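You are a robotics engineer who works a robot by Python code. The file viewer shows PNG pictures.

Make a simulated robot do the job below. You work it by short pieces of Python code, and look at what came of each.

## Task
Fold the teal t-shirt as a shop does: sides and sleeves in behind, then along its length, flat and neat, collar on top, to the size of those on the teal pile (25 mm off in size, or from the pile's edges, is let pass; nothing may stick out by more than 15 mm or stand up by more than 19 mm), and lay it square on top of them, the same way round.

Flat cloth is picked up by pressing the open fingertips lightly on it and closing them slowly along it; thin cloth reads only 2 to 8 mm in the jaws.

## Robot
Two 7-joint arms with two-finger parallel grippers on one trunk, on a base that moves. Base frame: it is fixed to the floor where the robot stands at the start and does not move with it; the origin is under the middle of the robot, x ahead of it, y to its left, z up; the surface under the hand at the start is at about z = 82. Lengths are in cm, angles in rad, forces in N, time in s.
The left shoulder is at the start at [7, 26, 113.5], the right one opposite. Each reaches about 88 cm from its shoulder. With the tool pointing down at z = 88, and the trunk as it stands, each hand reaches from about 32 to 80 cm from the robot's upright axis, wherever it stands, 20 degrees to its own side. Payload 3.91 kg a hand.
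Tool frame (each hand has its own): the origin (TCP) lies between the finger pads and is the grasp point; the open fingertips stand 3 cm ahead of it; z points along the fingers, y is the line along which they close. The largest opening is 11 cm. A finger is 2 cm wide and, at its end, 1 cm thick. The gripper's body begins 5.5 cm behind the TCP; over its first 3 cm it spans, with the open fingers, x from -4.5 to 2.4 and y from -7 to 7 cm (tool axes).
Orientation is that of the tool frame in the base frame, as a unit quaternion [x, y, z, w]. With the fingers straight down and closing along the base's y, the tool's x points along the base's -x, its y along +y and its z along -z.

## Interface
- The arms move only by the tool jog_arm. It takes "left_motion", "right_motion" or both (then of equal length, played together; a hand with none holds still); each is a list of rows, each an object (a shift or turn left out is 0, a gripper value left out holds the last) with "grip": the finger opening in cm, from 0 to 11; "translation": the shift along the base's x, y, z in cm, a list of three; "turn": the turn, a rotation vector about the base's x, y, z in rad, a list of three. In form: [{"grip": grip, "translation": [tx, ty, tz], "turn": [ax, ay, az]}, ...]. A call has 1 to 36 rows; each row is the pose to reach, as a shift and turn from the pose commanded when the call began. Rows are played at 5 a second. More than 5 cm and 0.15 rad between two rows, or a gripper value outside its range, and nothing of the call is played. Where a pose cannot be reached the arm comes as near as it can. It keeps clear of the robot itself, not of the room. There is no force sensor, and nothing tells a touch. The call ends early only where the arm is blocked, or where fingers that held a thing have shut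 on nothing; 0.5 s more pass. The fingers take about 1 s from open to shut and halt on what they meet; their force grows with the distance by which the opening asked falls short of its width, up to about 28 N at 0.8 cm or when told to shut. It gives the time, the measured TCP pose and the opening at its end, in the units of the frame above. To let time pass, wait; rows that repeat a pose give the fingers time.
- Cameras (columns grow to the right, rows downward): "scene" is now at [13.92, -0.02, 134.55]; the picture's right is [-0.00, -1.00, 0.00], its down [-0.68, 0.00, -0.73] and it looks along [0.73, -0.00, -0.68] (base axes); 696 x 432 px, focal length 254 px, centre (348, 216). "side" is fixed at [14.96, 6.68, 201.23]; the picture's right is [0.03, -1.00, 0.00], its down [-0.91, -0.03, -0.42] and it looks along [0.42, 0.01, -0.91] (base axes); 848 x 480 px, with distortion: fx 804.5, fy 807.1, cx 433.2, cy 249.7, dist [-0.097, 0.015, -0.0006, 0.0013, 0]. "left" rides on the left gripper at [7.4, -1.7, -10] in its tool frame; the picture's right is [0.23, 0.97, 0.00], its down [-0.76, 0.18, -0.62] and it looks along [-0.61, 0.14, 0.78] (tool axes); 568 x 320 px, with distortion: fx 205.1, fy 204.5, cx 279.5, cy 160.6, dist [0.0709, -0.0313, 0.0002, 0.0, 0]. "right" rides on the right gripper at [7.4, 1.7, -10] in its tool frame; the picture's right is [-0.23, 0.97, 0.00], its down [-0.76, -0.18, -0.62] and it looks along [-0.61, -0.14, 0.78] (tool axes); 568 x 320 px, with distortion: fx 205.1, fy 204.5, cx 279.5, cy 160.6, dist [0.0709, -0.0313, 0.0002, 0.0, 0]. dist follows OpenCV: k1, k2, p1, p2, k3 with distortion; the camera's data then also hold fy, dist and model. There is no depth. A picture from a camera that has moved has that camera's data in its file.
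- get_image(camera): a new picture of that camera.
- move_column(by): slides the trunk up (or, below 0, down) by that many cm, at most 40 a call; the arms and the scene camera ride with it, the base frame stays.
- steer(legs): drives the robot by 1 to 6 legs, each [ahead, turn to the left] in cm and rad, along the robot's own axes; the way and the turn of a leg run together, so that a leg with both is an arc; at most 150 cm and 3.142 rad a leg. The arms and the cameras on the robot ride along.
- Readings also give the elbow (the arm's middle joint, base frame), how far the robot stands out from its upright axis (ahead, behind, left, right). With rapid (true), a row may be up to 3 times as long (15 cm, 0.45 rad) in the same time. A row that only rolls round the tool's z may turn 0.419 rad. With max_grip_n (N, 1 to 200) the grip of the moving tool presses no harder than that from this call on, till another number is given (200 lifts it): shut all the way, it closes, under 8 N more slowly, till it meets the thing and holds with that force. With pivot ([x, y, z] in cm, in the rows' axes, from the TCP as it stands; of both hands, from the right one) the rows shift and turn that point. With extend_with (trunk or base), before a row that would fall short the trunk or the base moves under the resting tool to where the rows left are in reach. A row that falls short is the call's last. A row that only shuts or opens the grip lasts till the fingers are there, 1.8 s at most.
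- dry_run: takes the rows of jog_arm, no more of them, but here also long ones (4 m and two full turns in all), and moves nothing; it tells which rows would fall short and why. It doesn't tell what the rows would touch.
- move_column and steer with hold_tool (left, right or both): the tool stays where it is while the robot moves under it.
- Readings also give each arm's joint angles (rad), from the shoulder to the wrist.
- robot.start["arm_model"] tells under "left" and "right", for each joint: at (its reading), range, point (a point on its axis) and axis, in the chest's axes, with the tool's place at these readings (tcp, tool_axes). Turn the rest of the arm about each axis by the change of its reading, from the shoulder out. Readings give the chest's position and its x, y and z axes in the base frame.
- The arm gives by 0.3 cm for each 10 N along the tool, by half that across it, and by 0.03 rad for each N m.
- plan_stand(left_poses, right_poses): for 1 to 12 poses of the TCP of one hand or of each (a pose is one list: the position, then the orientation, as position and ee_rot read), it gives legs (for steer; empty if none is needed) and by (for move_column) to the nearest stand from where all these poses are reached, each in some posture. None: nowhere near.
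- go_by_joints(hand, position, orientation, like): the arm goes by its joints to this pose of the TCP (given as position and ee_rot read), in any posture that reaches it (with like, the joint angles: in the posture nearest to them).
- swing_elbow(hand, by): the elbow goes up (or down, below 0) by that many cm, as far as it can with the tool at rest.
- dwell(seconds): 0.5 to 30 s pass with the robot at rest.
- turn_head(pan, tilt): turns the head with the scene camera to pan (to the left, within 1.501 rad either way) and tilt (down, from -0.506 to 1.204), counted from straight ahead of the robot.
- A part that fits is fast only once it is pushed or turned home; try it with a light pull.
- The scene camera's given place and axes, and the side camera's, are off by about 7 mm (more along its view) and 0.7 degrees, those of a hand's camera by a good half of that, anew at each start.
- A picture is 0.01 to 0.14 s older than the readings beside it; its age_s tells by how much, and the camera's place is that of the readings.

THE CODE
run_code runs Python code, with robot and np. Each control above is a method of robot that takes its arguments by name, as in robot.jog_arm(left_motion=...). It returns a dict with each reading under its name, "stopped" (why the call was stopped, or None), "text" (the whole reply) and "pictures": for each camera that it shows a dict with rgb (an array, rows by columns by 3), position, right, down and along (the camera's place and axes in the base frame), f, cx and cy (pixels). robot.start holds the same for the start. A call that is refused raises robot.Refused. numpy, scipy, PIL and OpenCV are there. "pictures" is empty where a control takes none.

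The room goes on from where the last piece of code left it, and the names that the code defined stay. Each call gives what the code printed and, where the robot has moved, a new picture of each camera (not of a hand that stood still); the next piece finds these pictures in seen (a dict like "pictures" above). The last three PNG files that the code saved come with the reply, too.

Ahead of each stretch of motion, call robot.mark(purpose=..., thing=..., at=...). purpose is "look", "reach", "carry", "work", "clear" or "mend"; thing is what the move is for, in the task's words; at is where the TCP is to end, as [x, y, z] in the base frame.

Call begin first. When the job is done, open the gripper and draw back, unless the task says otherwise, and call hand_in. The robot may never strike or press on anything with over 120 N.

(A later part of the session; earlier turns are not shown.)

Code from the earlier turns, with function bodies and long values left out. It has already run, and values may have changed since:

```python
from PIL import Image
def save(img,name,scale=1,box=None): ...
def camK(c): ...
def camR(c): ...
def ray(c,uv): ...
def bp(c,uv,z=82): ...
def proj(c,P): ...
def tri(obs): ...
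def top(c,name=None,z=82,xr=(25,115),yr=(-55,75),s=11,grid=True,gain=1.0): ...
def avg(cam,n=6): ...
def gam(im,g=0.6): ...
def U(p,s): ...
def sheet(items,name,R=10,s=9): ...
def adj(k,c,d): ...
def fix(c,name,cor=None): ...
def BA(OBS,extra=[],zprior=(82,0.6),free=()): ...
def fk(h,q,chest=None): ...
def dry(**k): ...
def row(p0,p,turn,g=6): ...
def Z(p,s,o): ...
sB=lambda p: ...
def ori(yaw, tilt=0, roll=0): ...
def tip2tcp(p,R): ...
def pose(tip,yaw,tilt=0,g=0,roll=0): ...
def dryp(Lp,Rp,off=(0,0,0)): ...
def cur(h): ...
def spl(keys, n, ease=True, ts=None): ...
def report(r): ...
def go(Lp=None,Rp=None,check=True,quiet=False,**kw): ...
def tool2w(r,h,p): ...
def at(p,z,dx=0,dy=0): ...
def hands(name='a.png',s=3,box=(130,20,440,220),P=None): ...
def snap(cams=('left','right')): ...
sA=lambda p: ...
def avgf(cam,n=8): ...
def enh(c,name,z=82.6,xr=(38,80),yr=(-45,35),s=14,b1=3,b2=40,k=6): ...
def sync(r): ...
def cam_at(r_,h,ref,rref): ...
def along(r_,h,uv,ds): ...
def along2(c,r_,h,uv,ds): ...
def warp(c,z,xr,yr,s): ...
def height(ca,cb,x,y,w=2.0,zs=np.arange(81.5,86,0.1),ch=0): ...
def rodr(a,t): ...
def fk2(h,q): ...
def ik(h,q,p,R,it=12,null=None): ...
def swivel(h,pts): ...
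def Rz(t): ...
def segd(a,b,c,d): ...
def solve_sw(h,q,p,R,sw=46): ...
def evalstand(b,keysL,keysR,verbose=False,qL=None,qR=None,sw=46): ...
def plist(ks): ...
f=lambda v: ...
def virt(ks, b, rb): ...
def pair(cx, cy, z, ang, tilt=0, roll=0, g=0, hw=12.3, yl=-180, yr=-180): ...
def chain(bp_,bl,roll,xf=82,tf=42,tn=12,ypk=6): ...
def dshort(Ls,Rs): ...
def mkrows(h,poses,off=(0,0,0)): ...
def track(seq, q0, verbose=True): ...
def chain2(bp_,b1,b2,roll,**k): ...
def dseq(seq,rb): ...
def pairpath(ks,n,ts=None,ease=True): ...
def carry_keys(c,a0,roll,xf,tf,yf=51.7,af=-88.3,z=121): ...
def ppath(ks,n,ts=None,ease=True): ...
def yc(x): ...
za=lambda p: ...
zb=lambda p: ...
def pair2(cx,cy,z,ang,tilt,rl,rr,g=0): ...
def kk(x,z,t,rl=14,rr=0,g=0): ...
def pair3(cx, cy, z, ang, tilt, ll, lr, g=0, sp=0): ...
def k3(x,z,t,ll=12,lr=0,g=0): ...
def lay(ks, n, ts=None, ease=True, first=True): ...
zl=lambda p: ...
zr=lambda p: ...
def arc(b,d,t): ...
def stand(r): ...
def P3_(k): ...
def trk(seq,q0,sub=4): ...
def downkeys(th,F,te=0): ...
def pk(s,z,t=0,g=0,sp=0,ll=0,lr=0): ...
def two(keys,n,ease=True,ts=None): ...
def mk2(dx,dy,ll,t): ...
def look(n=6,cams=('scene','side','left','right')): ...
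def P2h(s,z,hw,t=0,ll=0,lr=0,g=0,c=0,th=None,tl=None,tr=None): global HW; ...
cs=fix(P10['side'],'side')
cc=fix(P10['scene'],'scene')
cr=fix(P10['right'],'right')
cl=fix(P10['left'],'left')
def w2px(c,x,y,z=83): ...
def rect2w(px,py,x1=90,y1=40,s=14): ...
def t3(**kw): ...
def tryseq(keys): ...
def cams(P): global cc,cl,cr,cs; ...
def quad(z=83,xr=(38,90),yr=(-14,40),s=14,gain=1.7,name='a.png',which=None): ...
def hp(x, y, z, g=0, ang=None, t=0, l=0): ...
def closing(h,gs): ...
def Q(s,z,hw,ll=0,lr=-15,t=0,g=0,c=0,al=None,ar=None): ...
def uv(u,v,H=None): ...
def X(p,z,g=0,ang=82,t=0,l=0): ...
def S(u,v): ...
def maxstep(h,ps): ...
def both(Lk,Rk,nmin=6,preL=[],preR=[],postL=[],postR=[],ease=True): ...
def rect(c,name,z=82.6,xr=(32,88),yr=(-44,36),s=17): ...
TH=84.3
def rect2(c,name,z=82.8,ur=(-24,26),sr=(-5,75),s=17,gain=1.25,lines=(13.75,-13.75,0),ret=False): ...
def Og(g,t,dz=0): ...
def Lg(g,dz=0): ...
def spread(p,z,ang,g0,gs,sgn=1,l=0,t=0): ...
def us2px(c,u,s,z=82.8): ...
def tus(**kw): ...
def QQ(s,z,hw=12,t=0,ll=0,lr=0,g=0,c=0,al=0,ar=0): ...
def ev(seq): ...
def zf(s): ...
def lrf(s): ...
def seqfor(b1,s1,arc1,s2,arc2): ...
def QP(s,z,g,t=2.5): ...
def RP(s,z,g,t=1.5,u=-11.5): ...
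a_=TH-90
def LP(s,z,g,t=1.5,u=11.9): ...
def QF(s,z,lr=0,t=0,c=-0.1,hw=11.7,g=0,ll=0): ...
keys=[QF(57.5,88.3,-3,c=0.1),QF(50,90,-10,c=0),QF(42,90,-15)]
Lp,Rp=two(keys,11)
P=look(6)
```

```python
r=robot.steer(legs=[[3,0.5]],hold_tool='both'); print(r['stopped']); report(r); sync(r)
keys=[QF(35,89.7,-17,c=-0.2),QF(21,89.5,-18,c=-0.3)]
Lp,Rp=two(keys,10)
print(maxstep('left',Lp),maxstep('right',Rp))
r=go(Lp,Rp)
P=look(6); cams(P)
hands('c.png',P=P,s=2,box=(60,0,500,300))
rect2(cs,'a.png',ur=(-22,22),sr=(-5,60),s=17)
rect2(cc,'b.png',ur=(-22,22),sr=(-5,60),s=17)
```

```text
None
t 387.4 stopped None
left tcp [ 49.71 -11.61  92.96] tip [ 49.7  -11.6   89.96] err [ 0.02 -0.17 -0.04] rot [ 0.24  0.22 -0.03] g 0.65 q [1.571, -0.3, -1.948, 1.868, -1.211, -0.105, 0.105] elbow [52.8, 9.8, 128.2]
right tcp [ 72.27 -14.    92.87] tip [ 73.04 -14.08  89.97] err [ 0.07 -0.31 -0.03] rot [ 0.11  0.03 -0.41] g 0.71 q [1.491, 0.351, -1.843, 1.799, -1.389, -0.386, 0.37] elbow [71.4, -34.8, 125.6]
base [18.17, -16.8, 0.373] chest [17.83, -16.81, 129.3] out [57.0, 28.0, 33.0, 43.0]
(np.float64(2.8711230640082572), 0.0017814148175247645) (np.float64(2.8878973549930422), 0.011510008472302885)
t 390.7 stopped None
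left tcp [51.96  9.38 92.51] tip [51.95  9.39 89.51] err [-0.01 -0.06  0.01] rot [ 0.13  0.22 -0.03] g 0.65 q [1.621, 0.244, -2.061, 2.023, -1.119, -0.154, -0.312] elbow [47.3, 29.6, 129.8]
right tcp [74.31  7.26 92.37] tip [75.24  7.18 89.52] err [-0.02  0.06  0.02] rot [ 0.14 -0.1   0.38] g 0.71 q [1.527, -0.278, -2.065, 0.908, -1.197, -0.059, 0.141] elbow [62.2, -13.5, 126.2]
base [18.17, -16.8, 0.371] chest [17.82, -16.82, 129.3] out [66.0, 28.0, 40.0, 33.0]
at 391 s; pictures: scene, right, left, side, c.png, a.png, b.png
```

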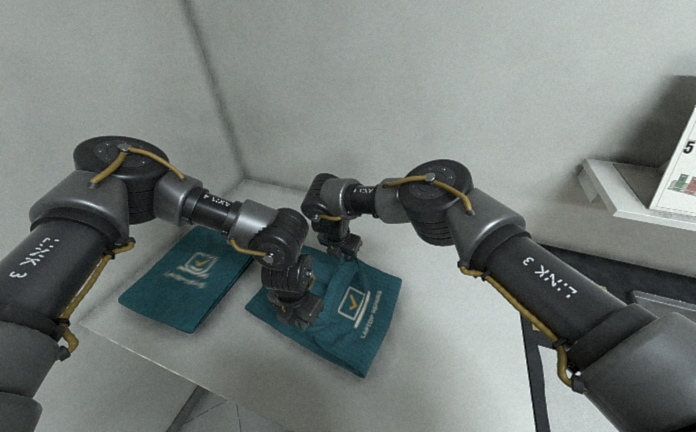

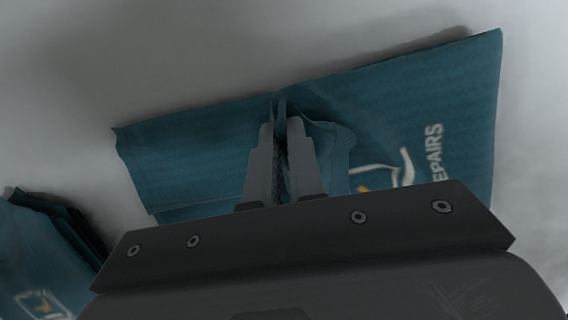

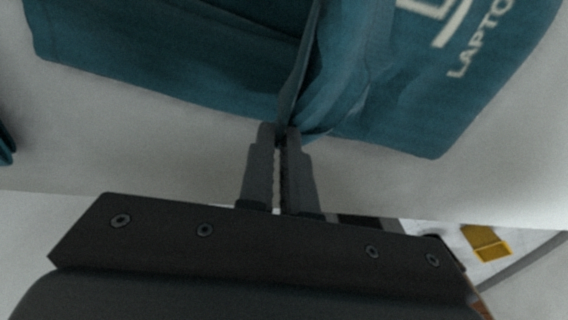

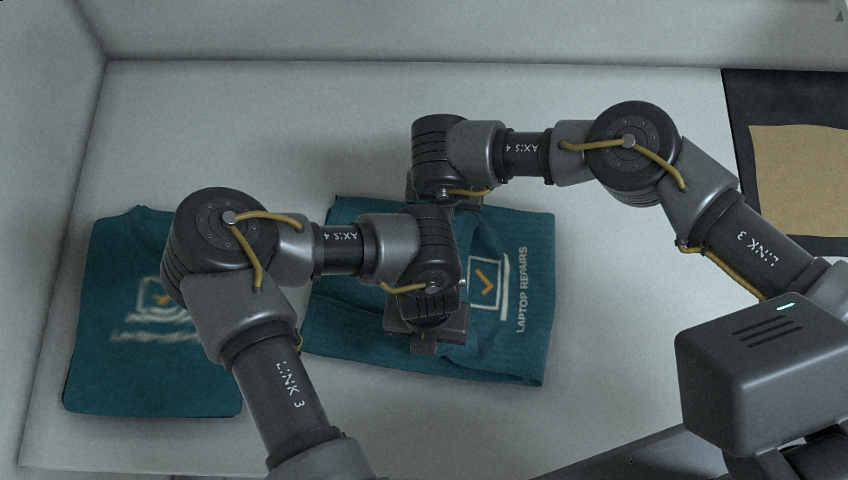

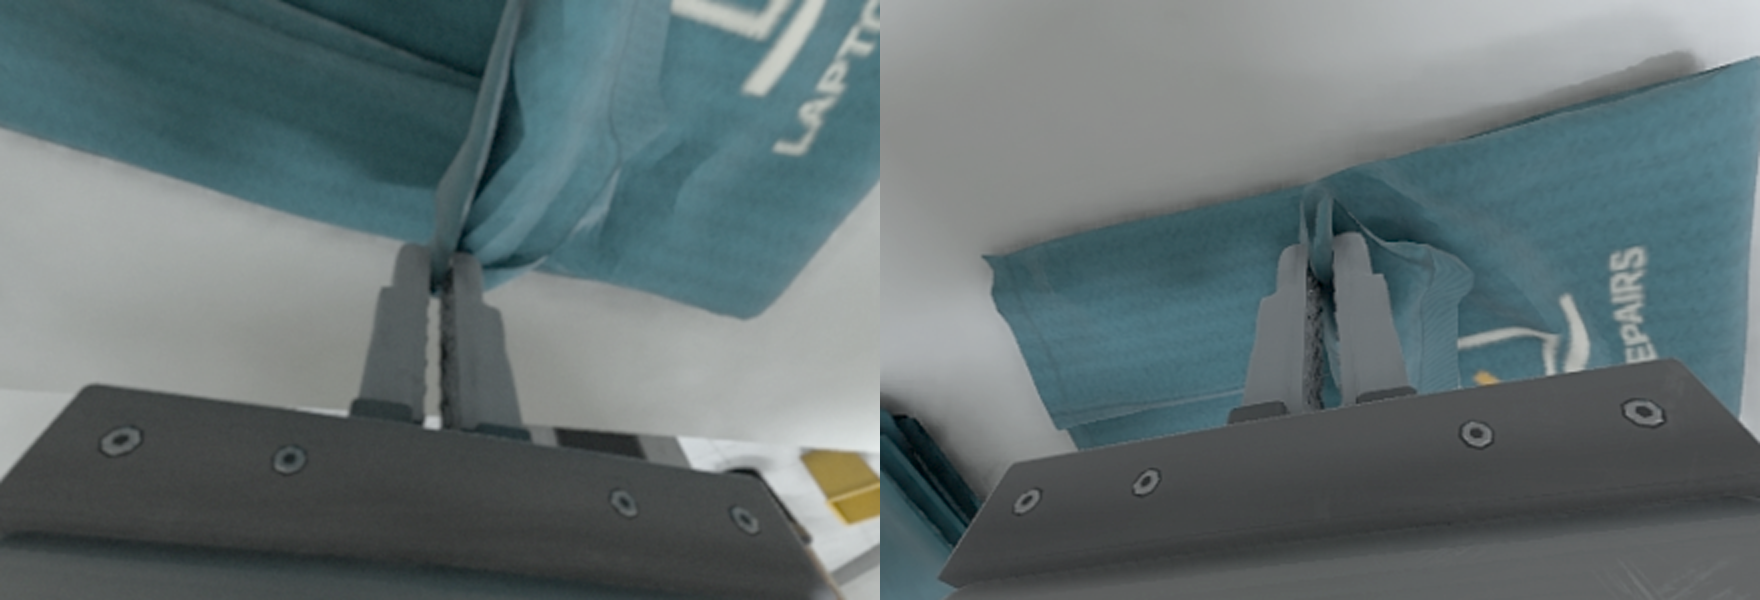

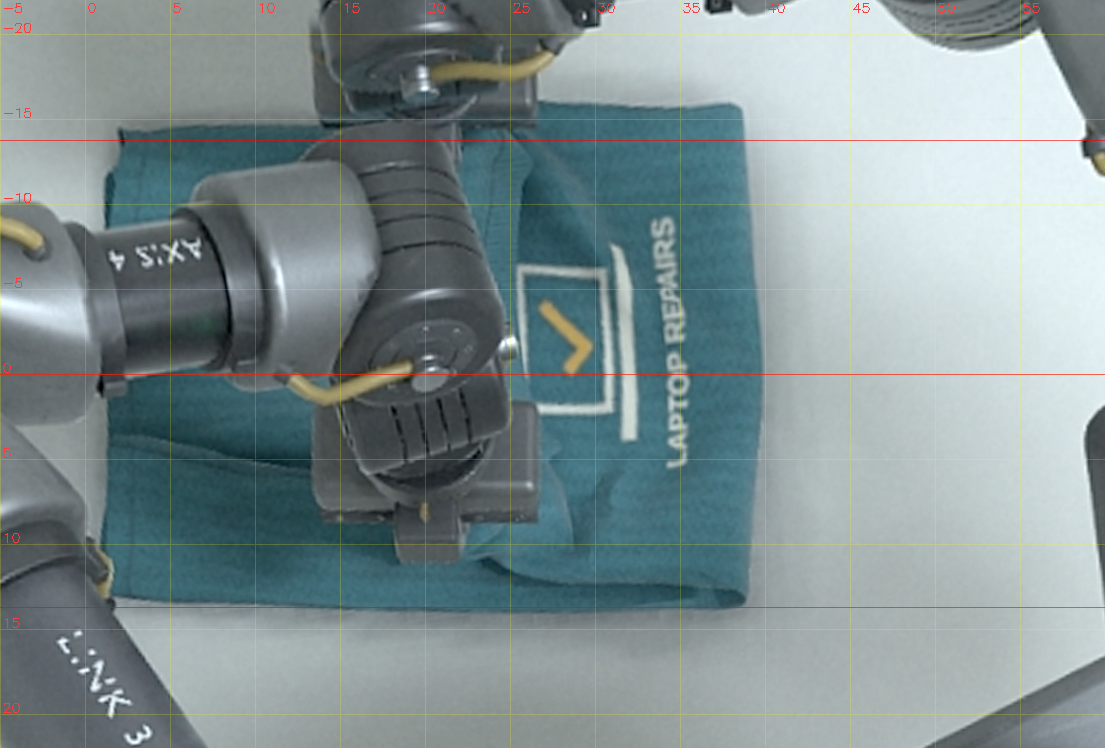

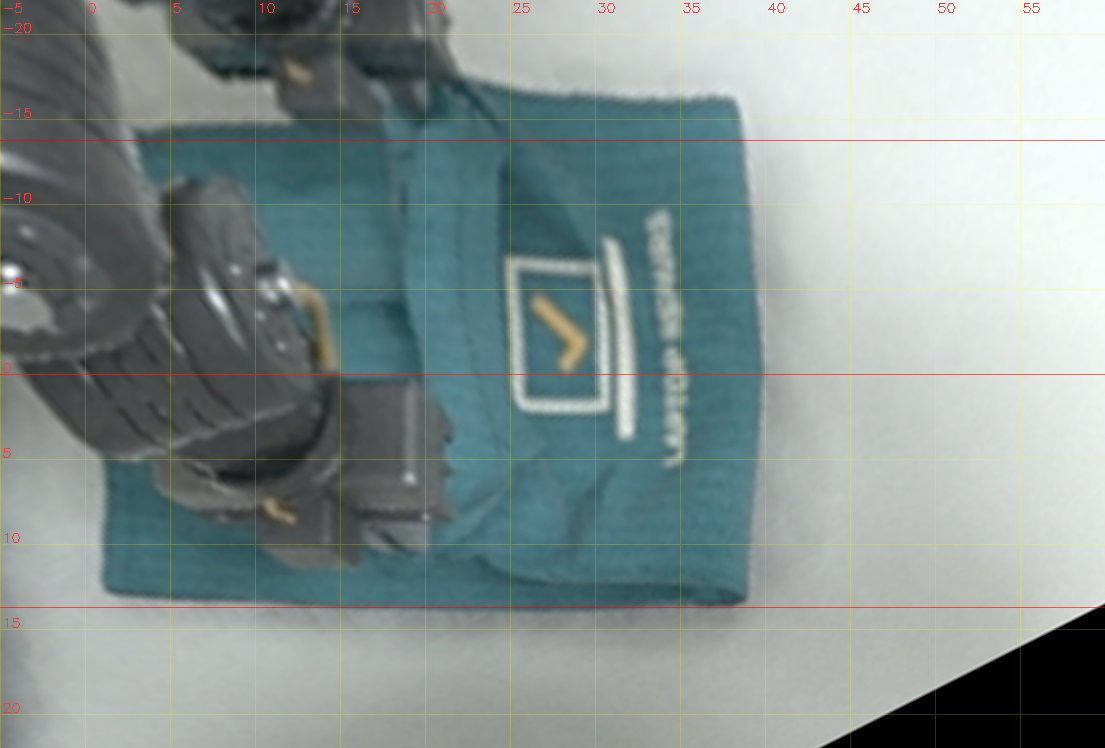

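```python
b=stand(r); b2=arc(b,5,0.42)
print(tryseq([(QF(21,89.5,-18,c=-0.3),arc(b,2.5,0.21)),(QF(21,89.5,-18,c=-0.3),b2),(QF(14,87.5,-15,c=-0.3),b2),(QF(6,83.2,-10,c=-0.3),b2),(QF(0,83.2,-10,c=-0.3),b2)]))
print(tryseq([(QF(21,89.5,-18,c=-0.3),arc(b,2.5,0.21)),(QF(21,89.5,-18,c=-0.3),b2),(QF(14,87.5,-10,c=-0.3),b2),(QF(6,83.2,0,c=-0.3),b2),(QF(0,83.2,0,c=-0.3),b2)]))
for d,t in [(8,0.42),(8,0.55),(10,0.5)]:
    b2=arc(b,d,t); print(np.round(b2,1),tryseq([(QF(21,89.5,-18,c=-0.3),arc(b,d/2,t/2)),(QF(21,89.5,-18,c=-0.3),b2),(QF(14,87.5,-10,c=-0.3),b2),(QF(6,83.2,0,c=-0.3),b2),(QF(0,83.2,0,c=-0.3),b2)]))
```

```text
right: row 5 (row 5: joint 3 at its end; short by 1.6 cm and 0.0 
right: row 5 (row 5: joint 3 at its end; short by 2.6 cm and 0.0 
[ 24.8 -12.4  45.3   0. ] every row is in reach
[ 24.5 -12.   52.8   0. ] every row is in reach
[ 26.2 -11.   49.9   0. ] every row is in reach
at 391 s; pictures: scene, side
```

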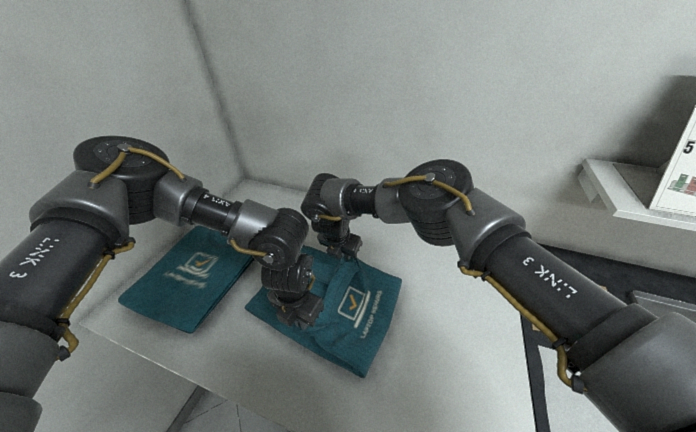

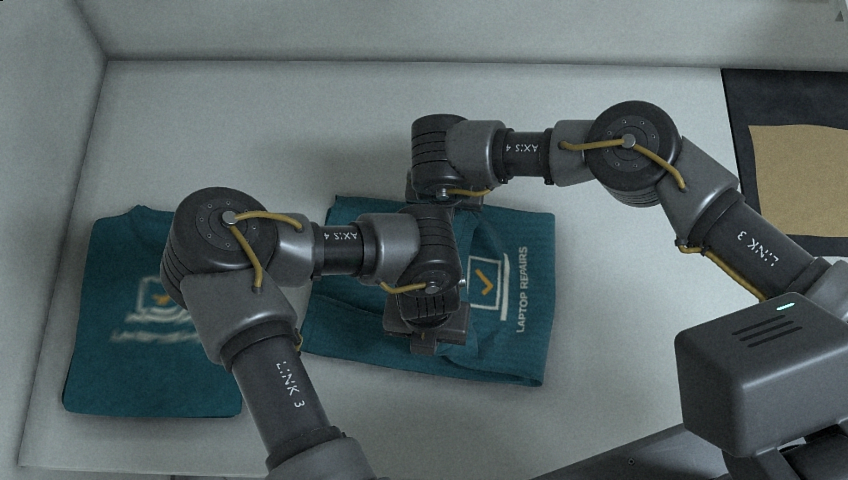

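```python
r=robot.steer(legs=[[7.5,0.47]],hold_tool='both'); print(r['stopped']); report(r); sync(r)
keys=[QF(14,87.6,-10,c=-0.2),QF(7.8,84.8,-2,c=-0.2)]
Lp,Rp=two(keys,9)
print(maxstep('left',Lp),maxstep('right',Rp))
r=go(Lp,Rp)
P=look(6); cams(P)
hands('c.png',P=P,s=2,box=(60,0,500,300))
rect2(cs,'a.png',ur=(-22,22),sr=(-10,45),s=20)
rect2(cc,'b.png',ur=(-22,22),sr=(-10,45),s=20)
```

```text
None
t 395.5 stopped None
left tcp [51.95  9.49 92.54] tip [51.94  9.48 89.54] err [-0.02  0.05  0.04] rot [-0.22  0.13 -0.03] g 0.65 q [1.593, -0.258, -1.984, 1.791, -1.154, -0.065, -0.483] elbow [42.2, 28.5, 128.8]
right tcp [74.29  7.39 92.34] tip [75.23  7.29 89.49] err [-0.04  0.19 -0.01] rot [-0.2  -0.42  0.22] g 0.71 q [1.548, 0.421, -1.99, 1.925, -1.431, -0.368, 0.915] elbow [81.3, -6.5, 127.2]
base [23.75, -13.01, 0.84] chest [23.93, -12.56, 129.21] out [53.0, 28.0, 33.0, 46.0]
(np.float64(2.1125355065613234), 0.0012746314232325105) (np.float64(2.0860939777717618), 0.04357385829824617)
t 397.9 stopped None
left tcp [53.14 22.53 87.81] tip [53.15 22.54 84.81] err [-0.04 -0.05  0.01] rot [ 0.1  -0.23 -0.03] g 0.65 q [1.541, -0.051, -2.114, 1.588, -1.028, -0.042, -0.88] elbow [37.4, 35.0, 126.6]
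right tcp [76.33 20.21 87.81] tip [76.44 20.2  84.81] err [-0.03 -0.06  0.01] rot [ 0.09 -0.18 -0.03] g 0.71 q [1.485, 0.232, -2.025, 1.213, -1.11, 0.045, 0.393] elbow [77.2, -0.8, 124.8]
base [23.75, -13.01, 0.84] chest [23.9, -12.58, 129.38] out [65.0, 28.0, 32.0, 40.0]
at 398 s; pictures: scene, right, left, side, c.png, a.png, b.png
```

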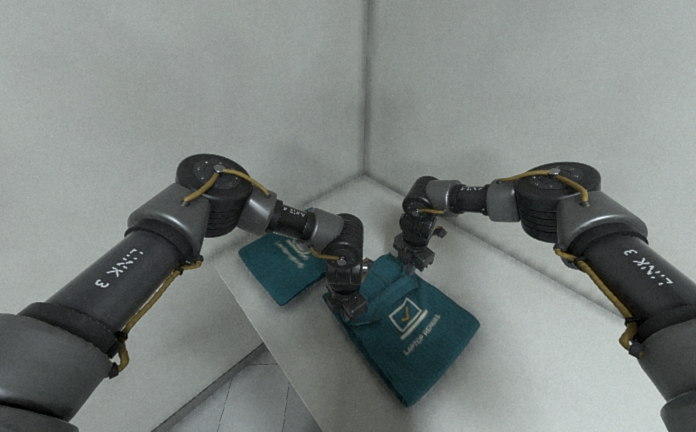

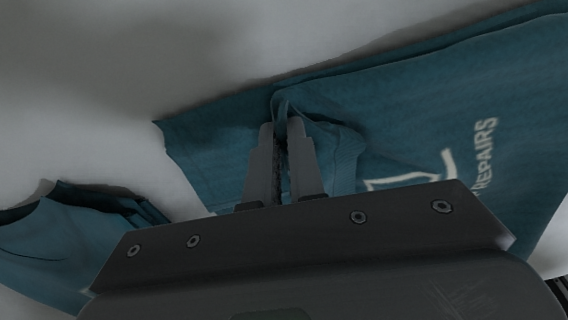

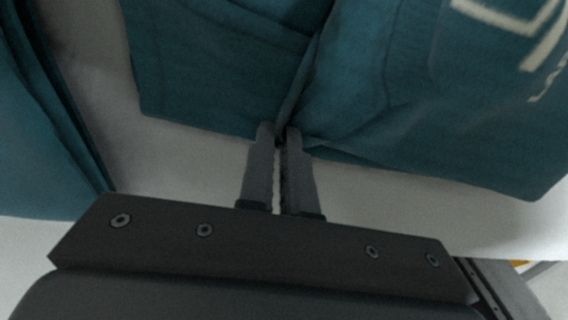

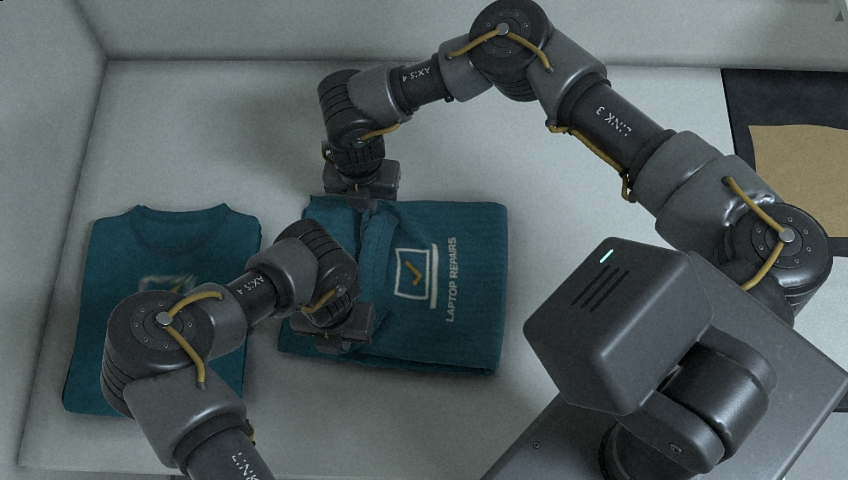

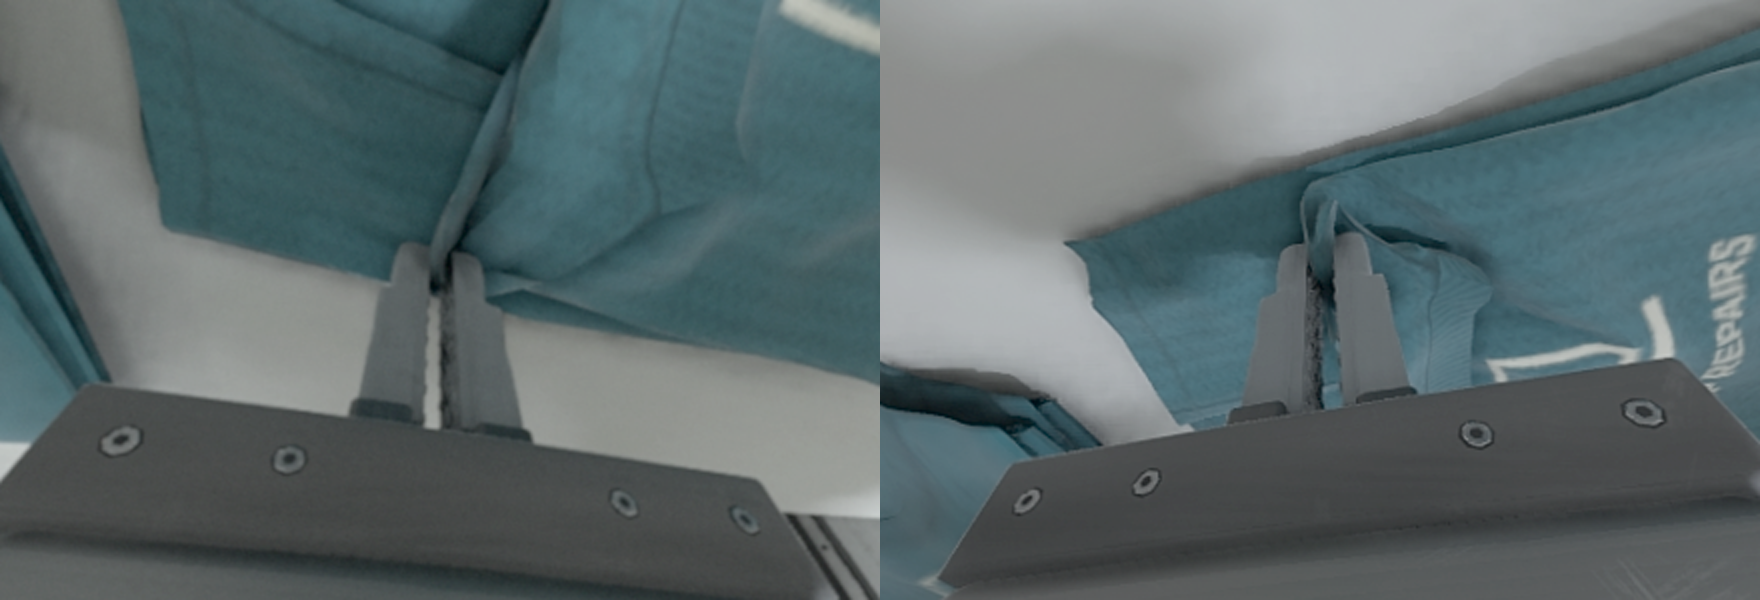

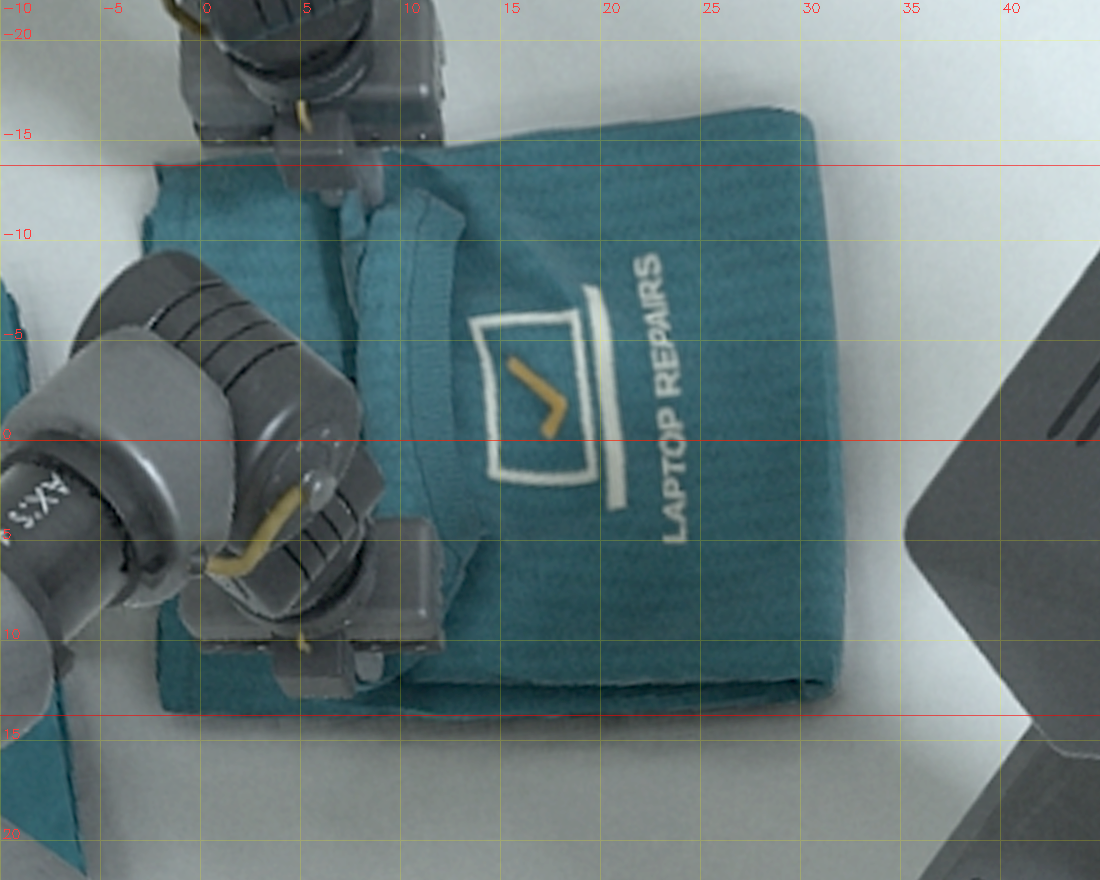

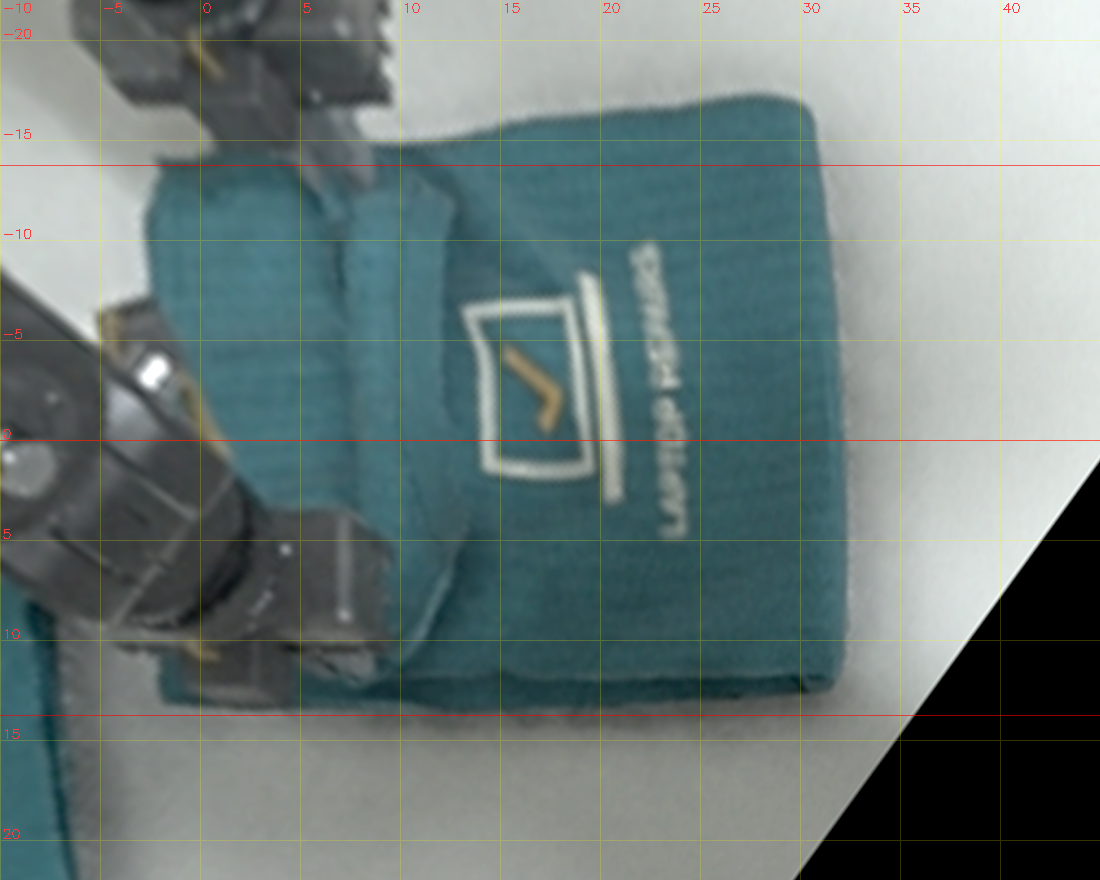

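```python
keys=[QF(9.0,89,-4,c=0.0),QF(11.2,93.5,-7,c=0.2),QF(11.3,96.3,-8,c=0.4)]
Lp,Rp=two(keys,8)
print(maxstep('left',Lp),maxstep('right',Rp))
r=go(Lp,Rp)
P=look(6); cams(P)
hands('c.png',P=P,s=1.6,box=(0,0,568,300))
rect2(cs,'a.png',ur=(-22,22),sr=(-10,45),s=20)
rect2(cc,'b.png',ur=(-22,22),sr=(-10,45),s=20)
```

```text
(np.float64(2.104225515922092), 0.0) (np.float64(2.101986138741209), 0.021419956612049443)
t 400.1 stopped None
left tcp [52.21 19.12 99.26] tip [52.22 19.13 96.26] err [-0.03 -0.04 -0.04] rot [ 0.1  -0.23 -0.03] g 0.65 q [1.759, -0.044, -1.948, 1.84, -1.152, 0.079, -0.651] elbow [37.2, 34.7, 135.2]
right tcp [75.11 16.88 99.28] tip [75.52 16.84 96.31] err [0.   0.   0.01] rot [ 0.06  0.07 -0.04] g 0.71 q [1.759, 0.309, -2.046, 1.623, -1.23, 0.047, 0.672] elbow [78.9, -3.2, 134.7]
base [23.75, -13.01, 0.84] chest [23.92, -12.56, 129.23] out [62.0, 28.0, 32.0, 42.0]
at 401 s; pictures: scene, right, left, side, c.png, a.png, b.png
```

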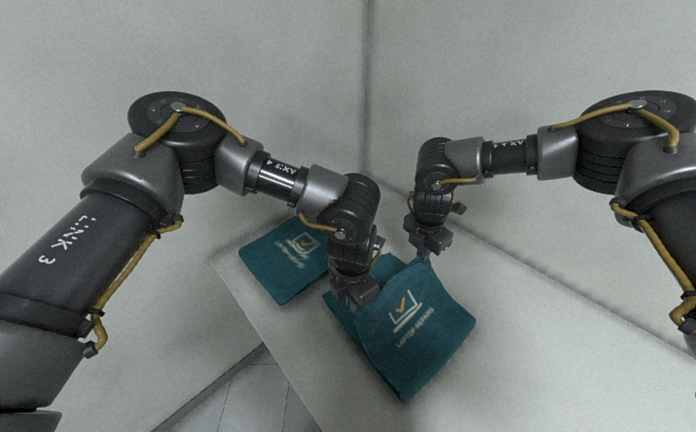

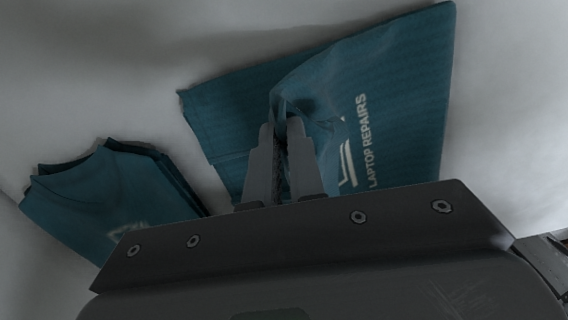

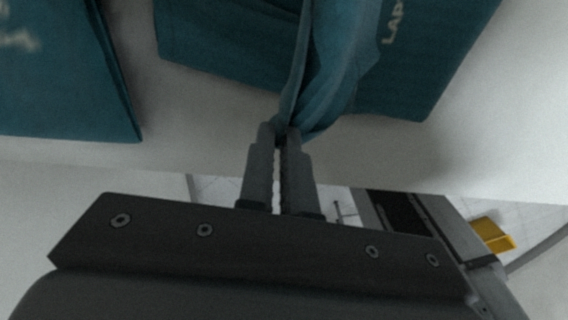

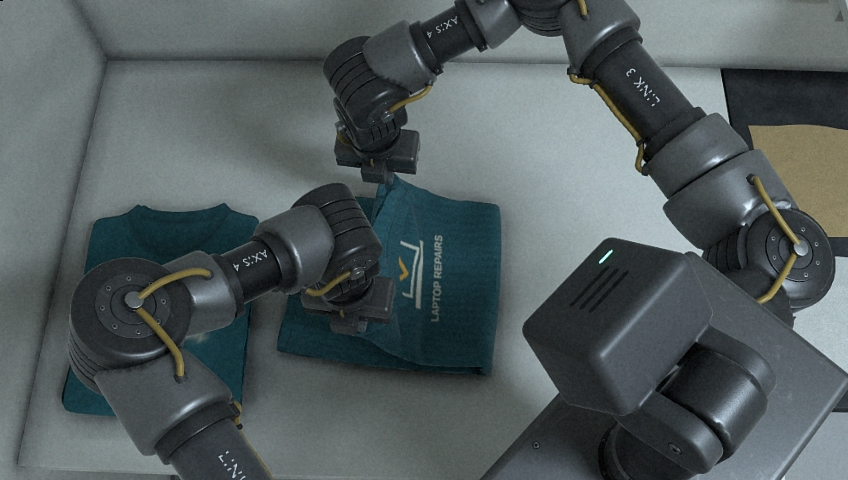

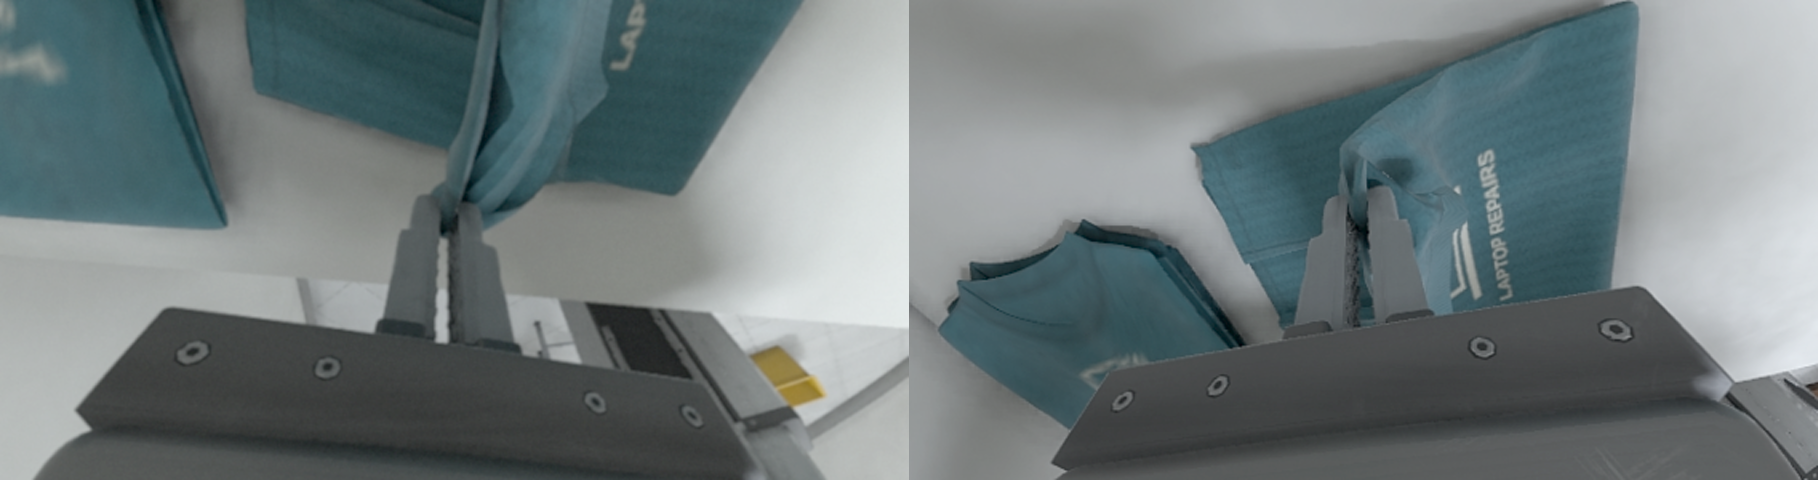

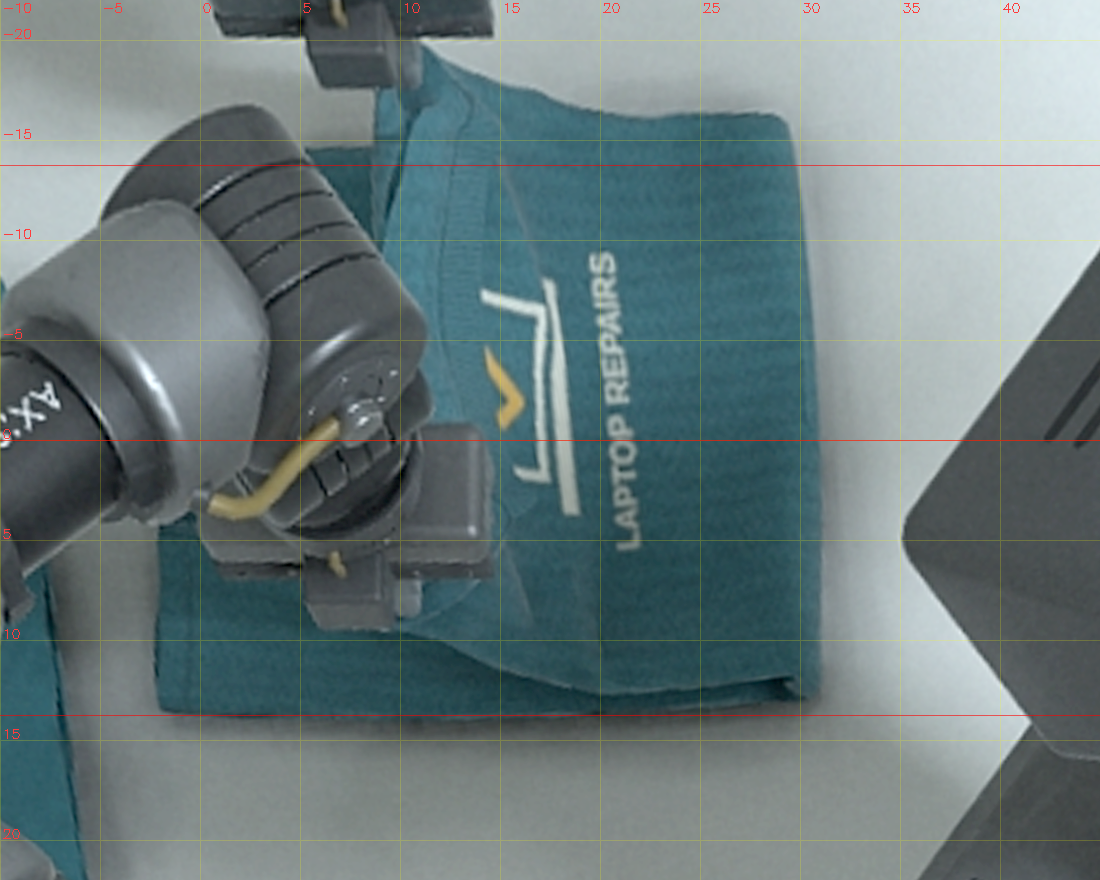

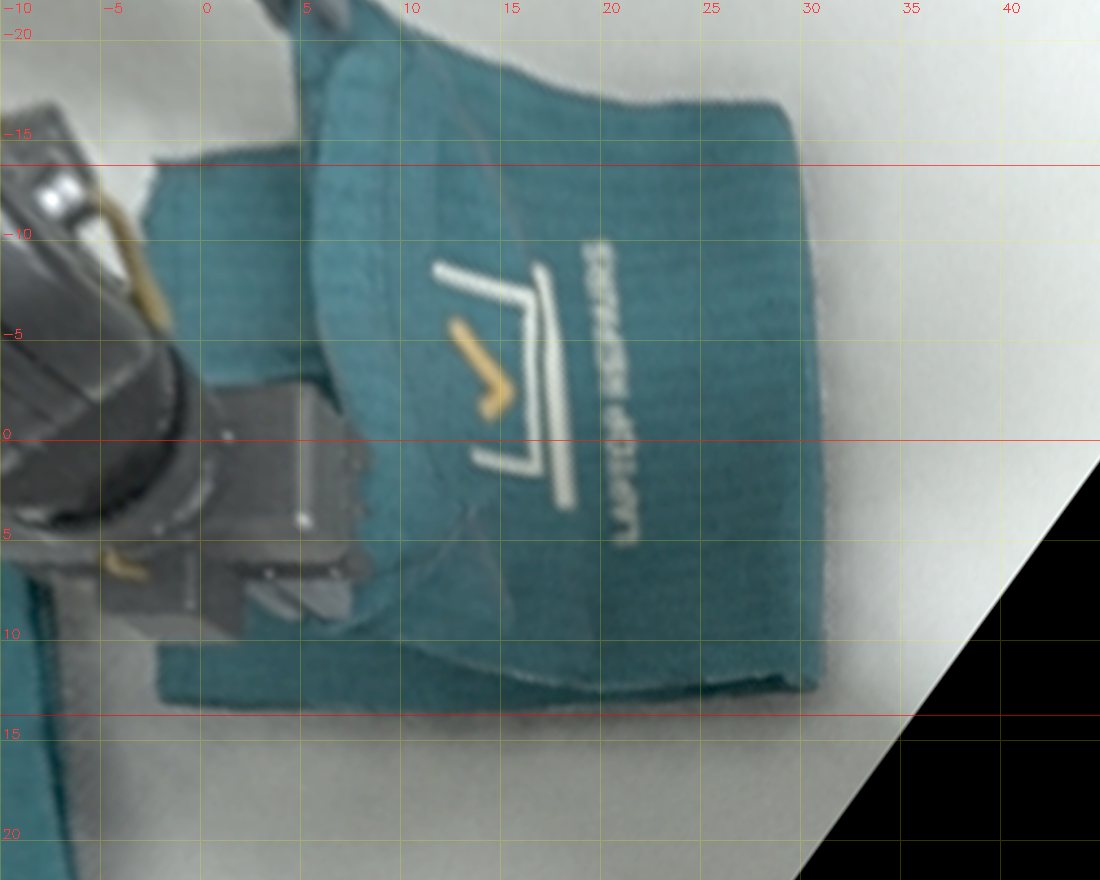

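```python
def QG(sl,sr,z,lr=0,c=0.4,hw=11.7,g=0,t=0): return [X(S(c+hw,sl),z,g,ang=TH-90,t=t),X(S(c-hw,sr),z,g,ang=TH-90,l=lr,t=t)]
keys=[QG(8.6,9.6,96.3,-8)]
Lp,Rp=two(keys,4)
r=go(Lp,Rp)
P=look(6); cams(P)
rect2(cs,'a.png',ur=(-22,22),sr=(-10,45),s=20)
rect2(cc,'b.png',ur=(-22,22),sr=(-10,45),s=20)
a=rect2(cl,None,z=82.5,ur=(0,20),sr=(-10,35),s=18,ret=True); b=rect2(cr,None,z=82.5,ur=(-20,0),sr=(-10,35),s=18,ret=True)
Image.fromarray(np.vstack([b,a])).save('c.png')
```

```text
t 401.7 stopped None
left tcp [52.49 21.91 99.29] tip [52.5  21.92 96.29] err [-0.02  0.07 -0.01] rot [ 0.1  -0.23 -0.03] g 0.65 q [1.763, 0.002, -1.967, 1.799, -1.143, 0.096, -0.733] elbow [36.0, 36.0, 135.3]
right tcp [75.22 18.56 99.24] tip [75.63 18.52 96.27] err [-0.06 -0.01 -0.03] rot [ 0.06  0.07 -0.04] g 0.71 q [1.751, 0.269, -2.046, 1.546, -1.23, 0.072, 0.637] elbow [78.0, -2.0, 134.5]
base [23.75, -13.01, 0.84] chest [23.91, -12.54, 129.23] out [63.0, 28.0, 33.0, 41.0]
at 402 s; pictures: scene, right, left, side, a.png, b.png, c.png
```

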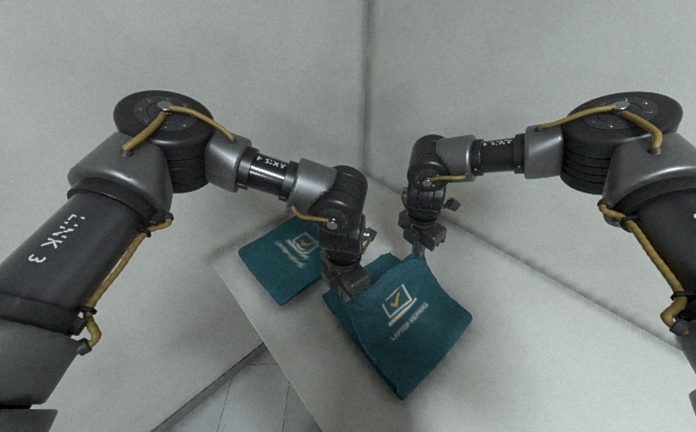

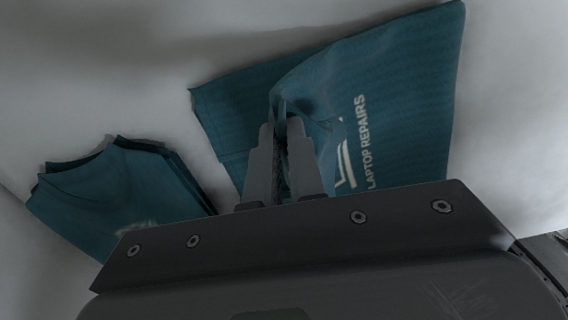

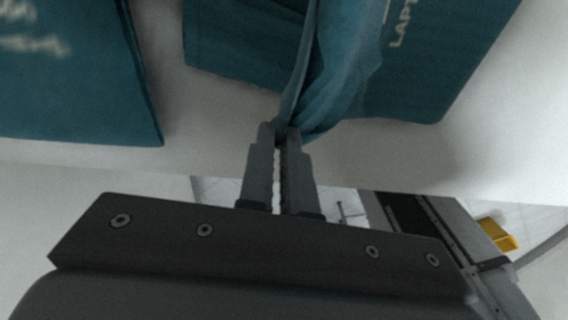

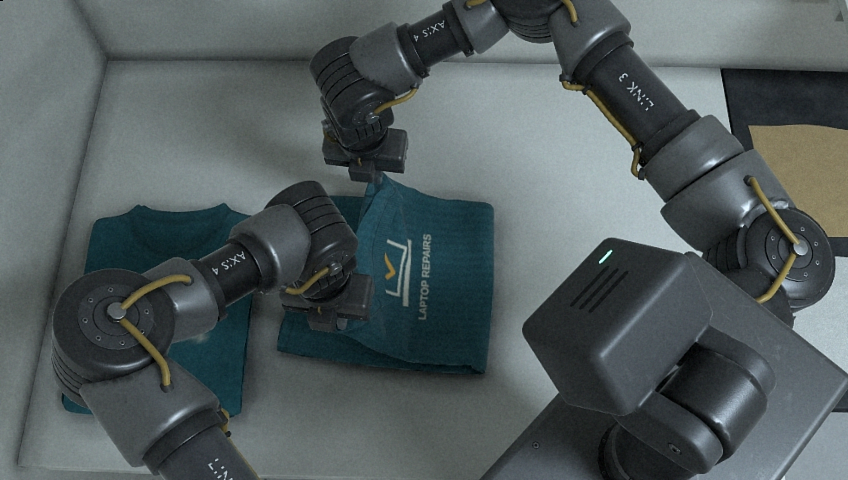

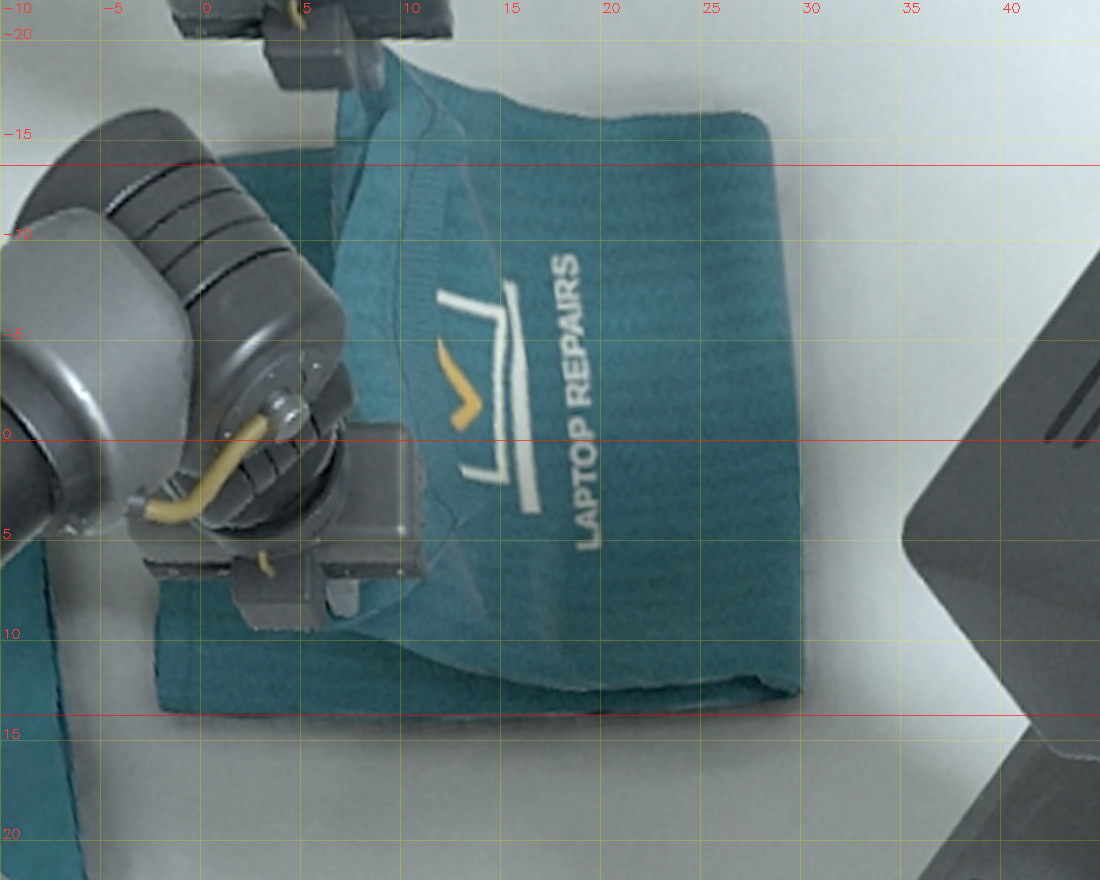

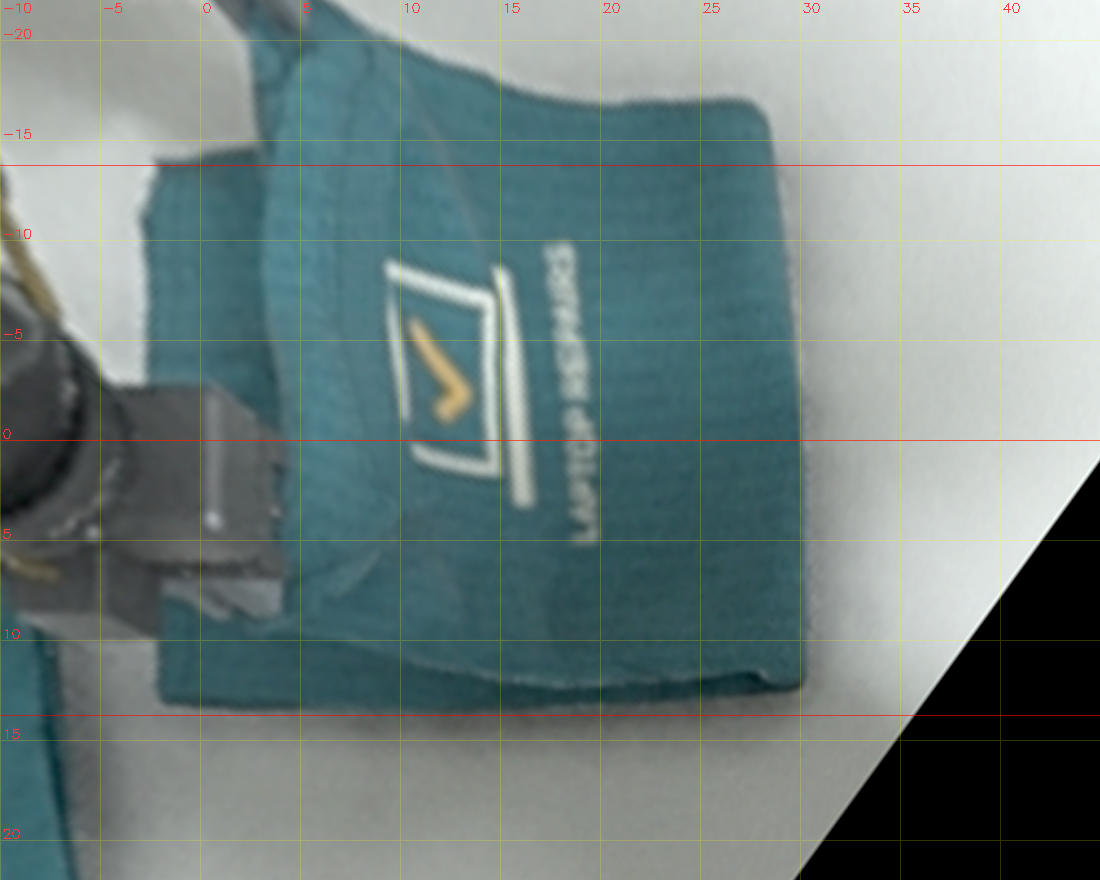

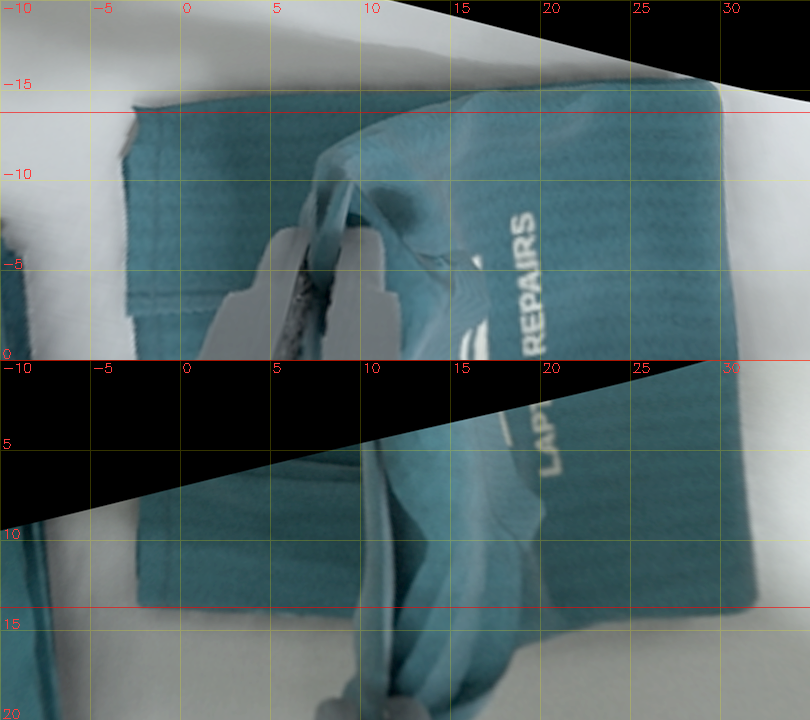

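```python
keys=[QG(5.9,7.1,92.5,-5),QG(3.9,5.2,88.5,-2),QG(2.9,4.2,86,0),QG(2.4,3.7,84.2,0)]
Lp,Rp=two(keys,10)
r=go(Lp,Rp)
P=look(8); cams(P)
rect2(cs,'a.png',ur=(-22,22),sr=(-10,45),s=20)
rect2(cc,'b.png',ur=(-22,22),sr=(-10,45),s=20)
hands('c.png',P=P,s=2.4,box=(100,0,480,260))
```

```text
t 404.4 stopped None
left tcp [53.12 28.04 87.19] tip [53.13 28.05 84.19] err [-0.    0.03 -0.01] rot [ 0.1  -0.23 -0.03] g 0.65 q [1.538, 0.026, -2.133, 1.499, -1.005, 0.002, -1.031] elbow [35.4, 37.1, 126.3]
right tcp [76.3  24.38 87.3 ] tip [76.3  24.39 84.3 ] err [ 0.02 -0.02  0.1 ] rot [ 0.11 -0.01 -0.03] g 0.71 q [1.485, 0.091, -2.124, 0.958, -1.049, 0.237, 0.33] elbow [73.6, 3.0, 124.3]
base [23.75, -13.01, 0.84] chest [23.9, -12.58, 129.24] out [68.0, 28.0, 33.0, 35.0]
at 404 s; pictures: scene, right, left, side, a.png, b.png, c.png
```

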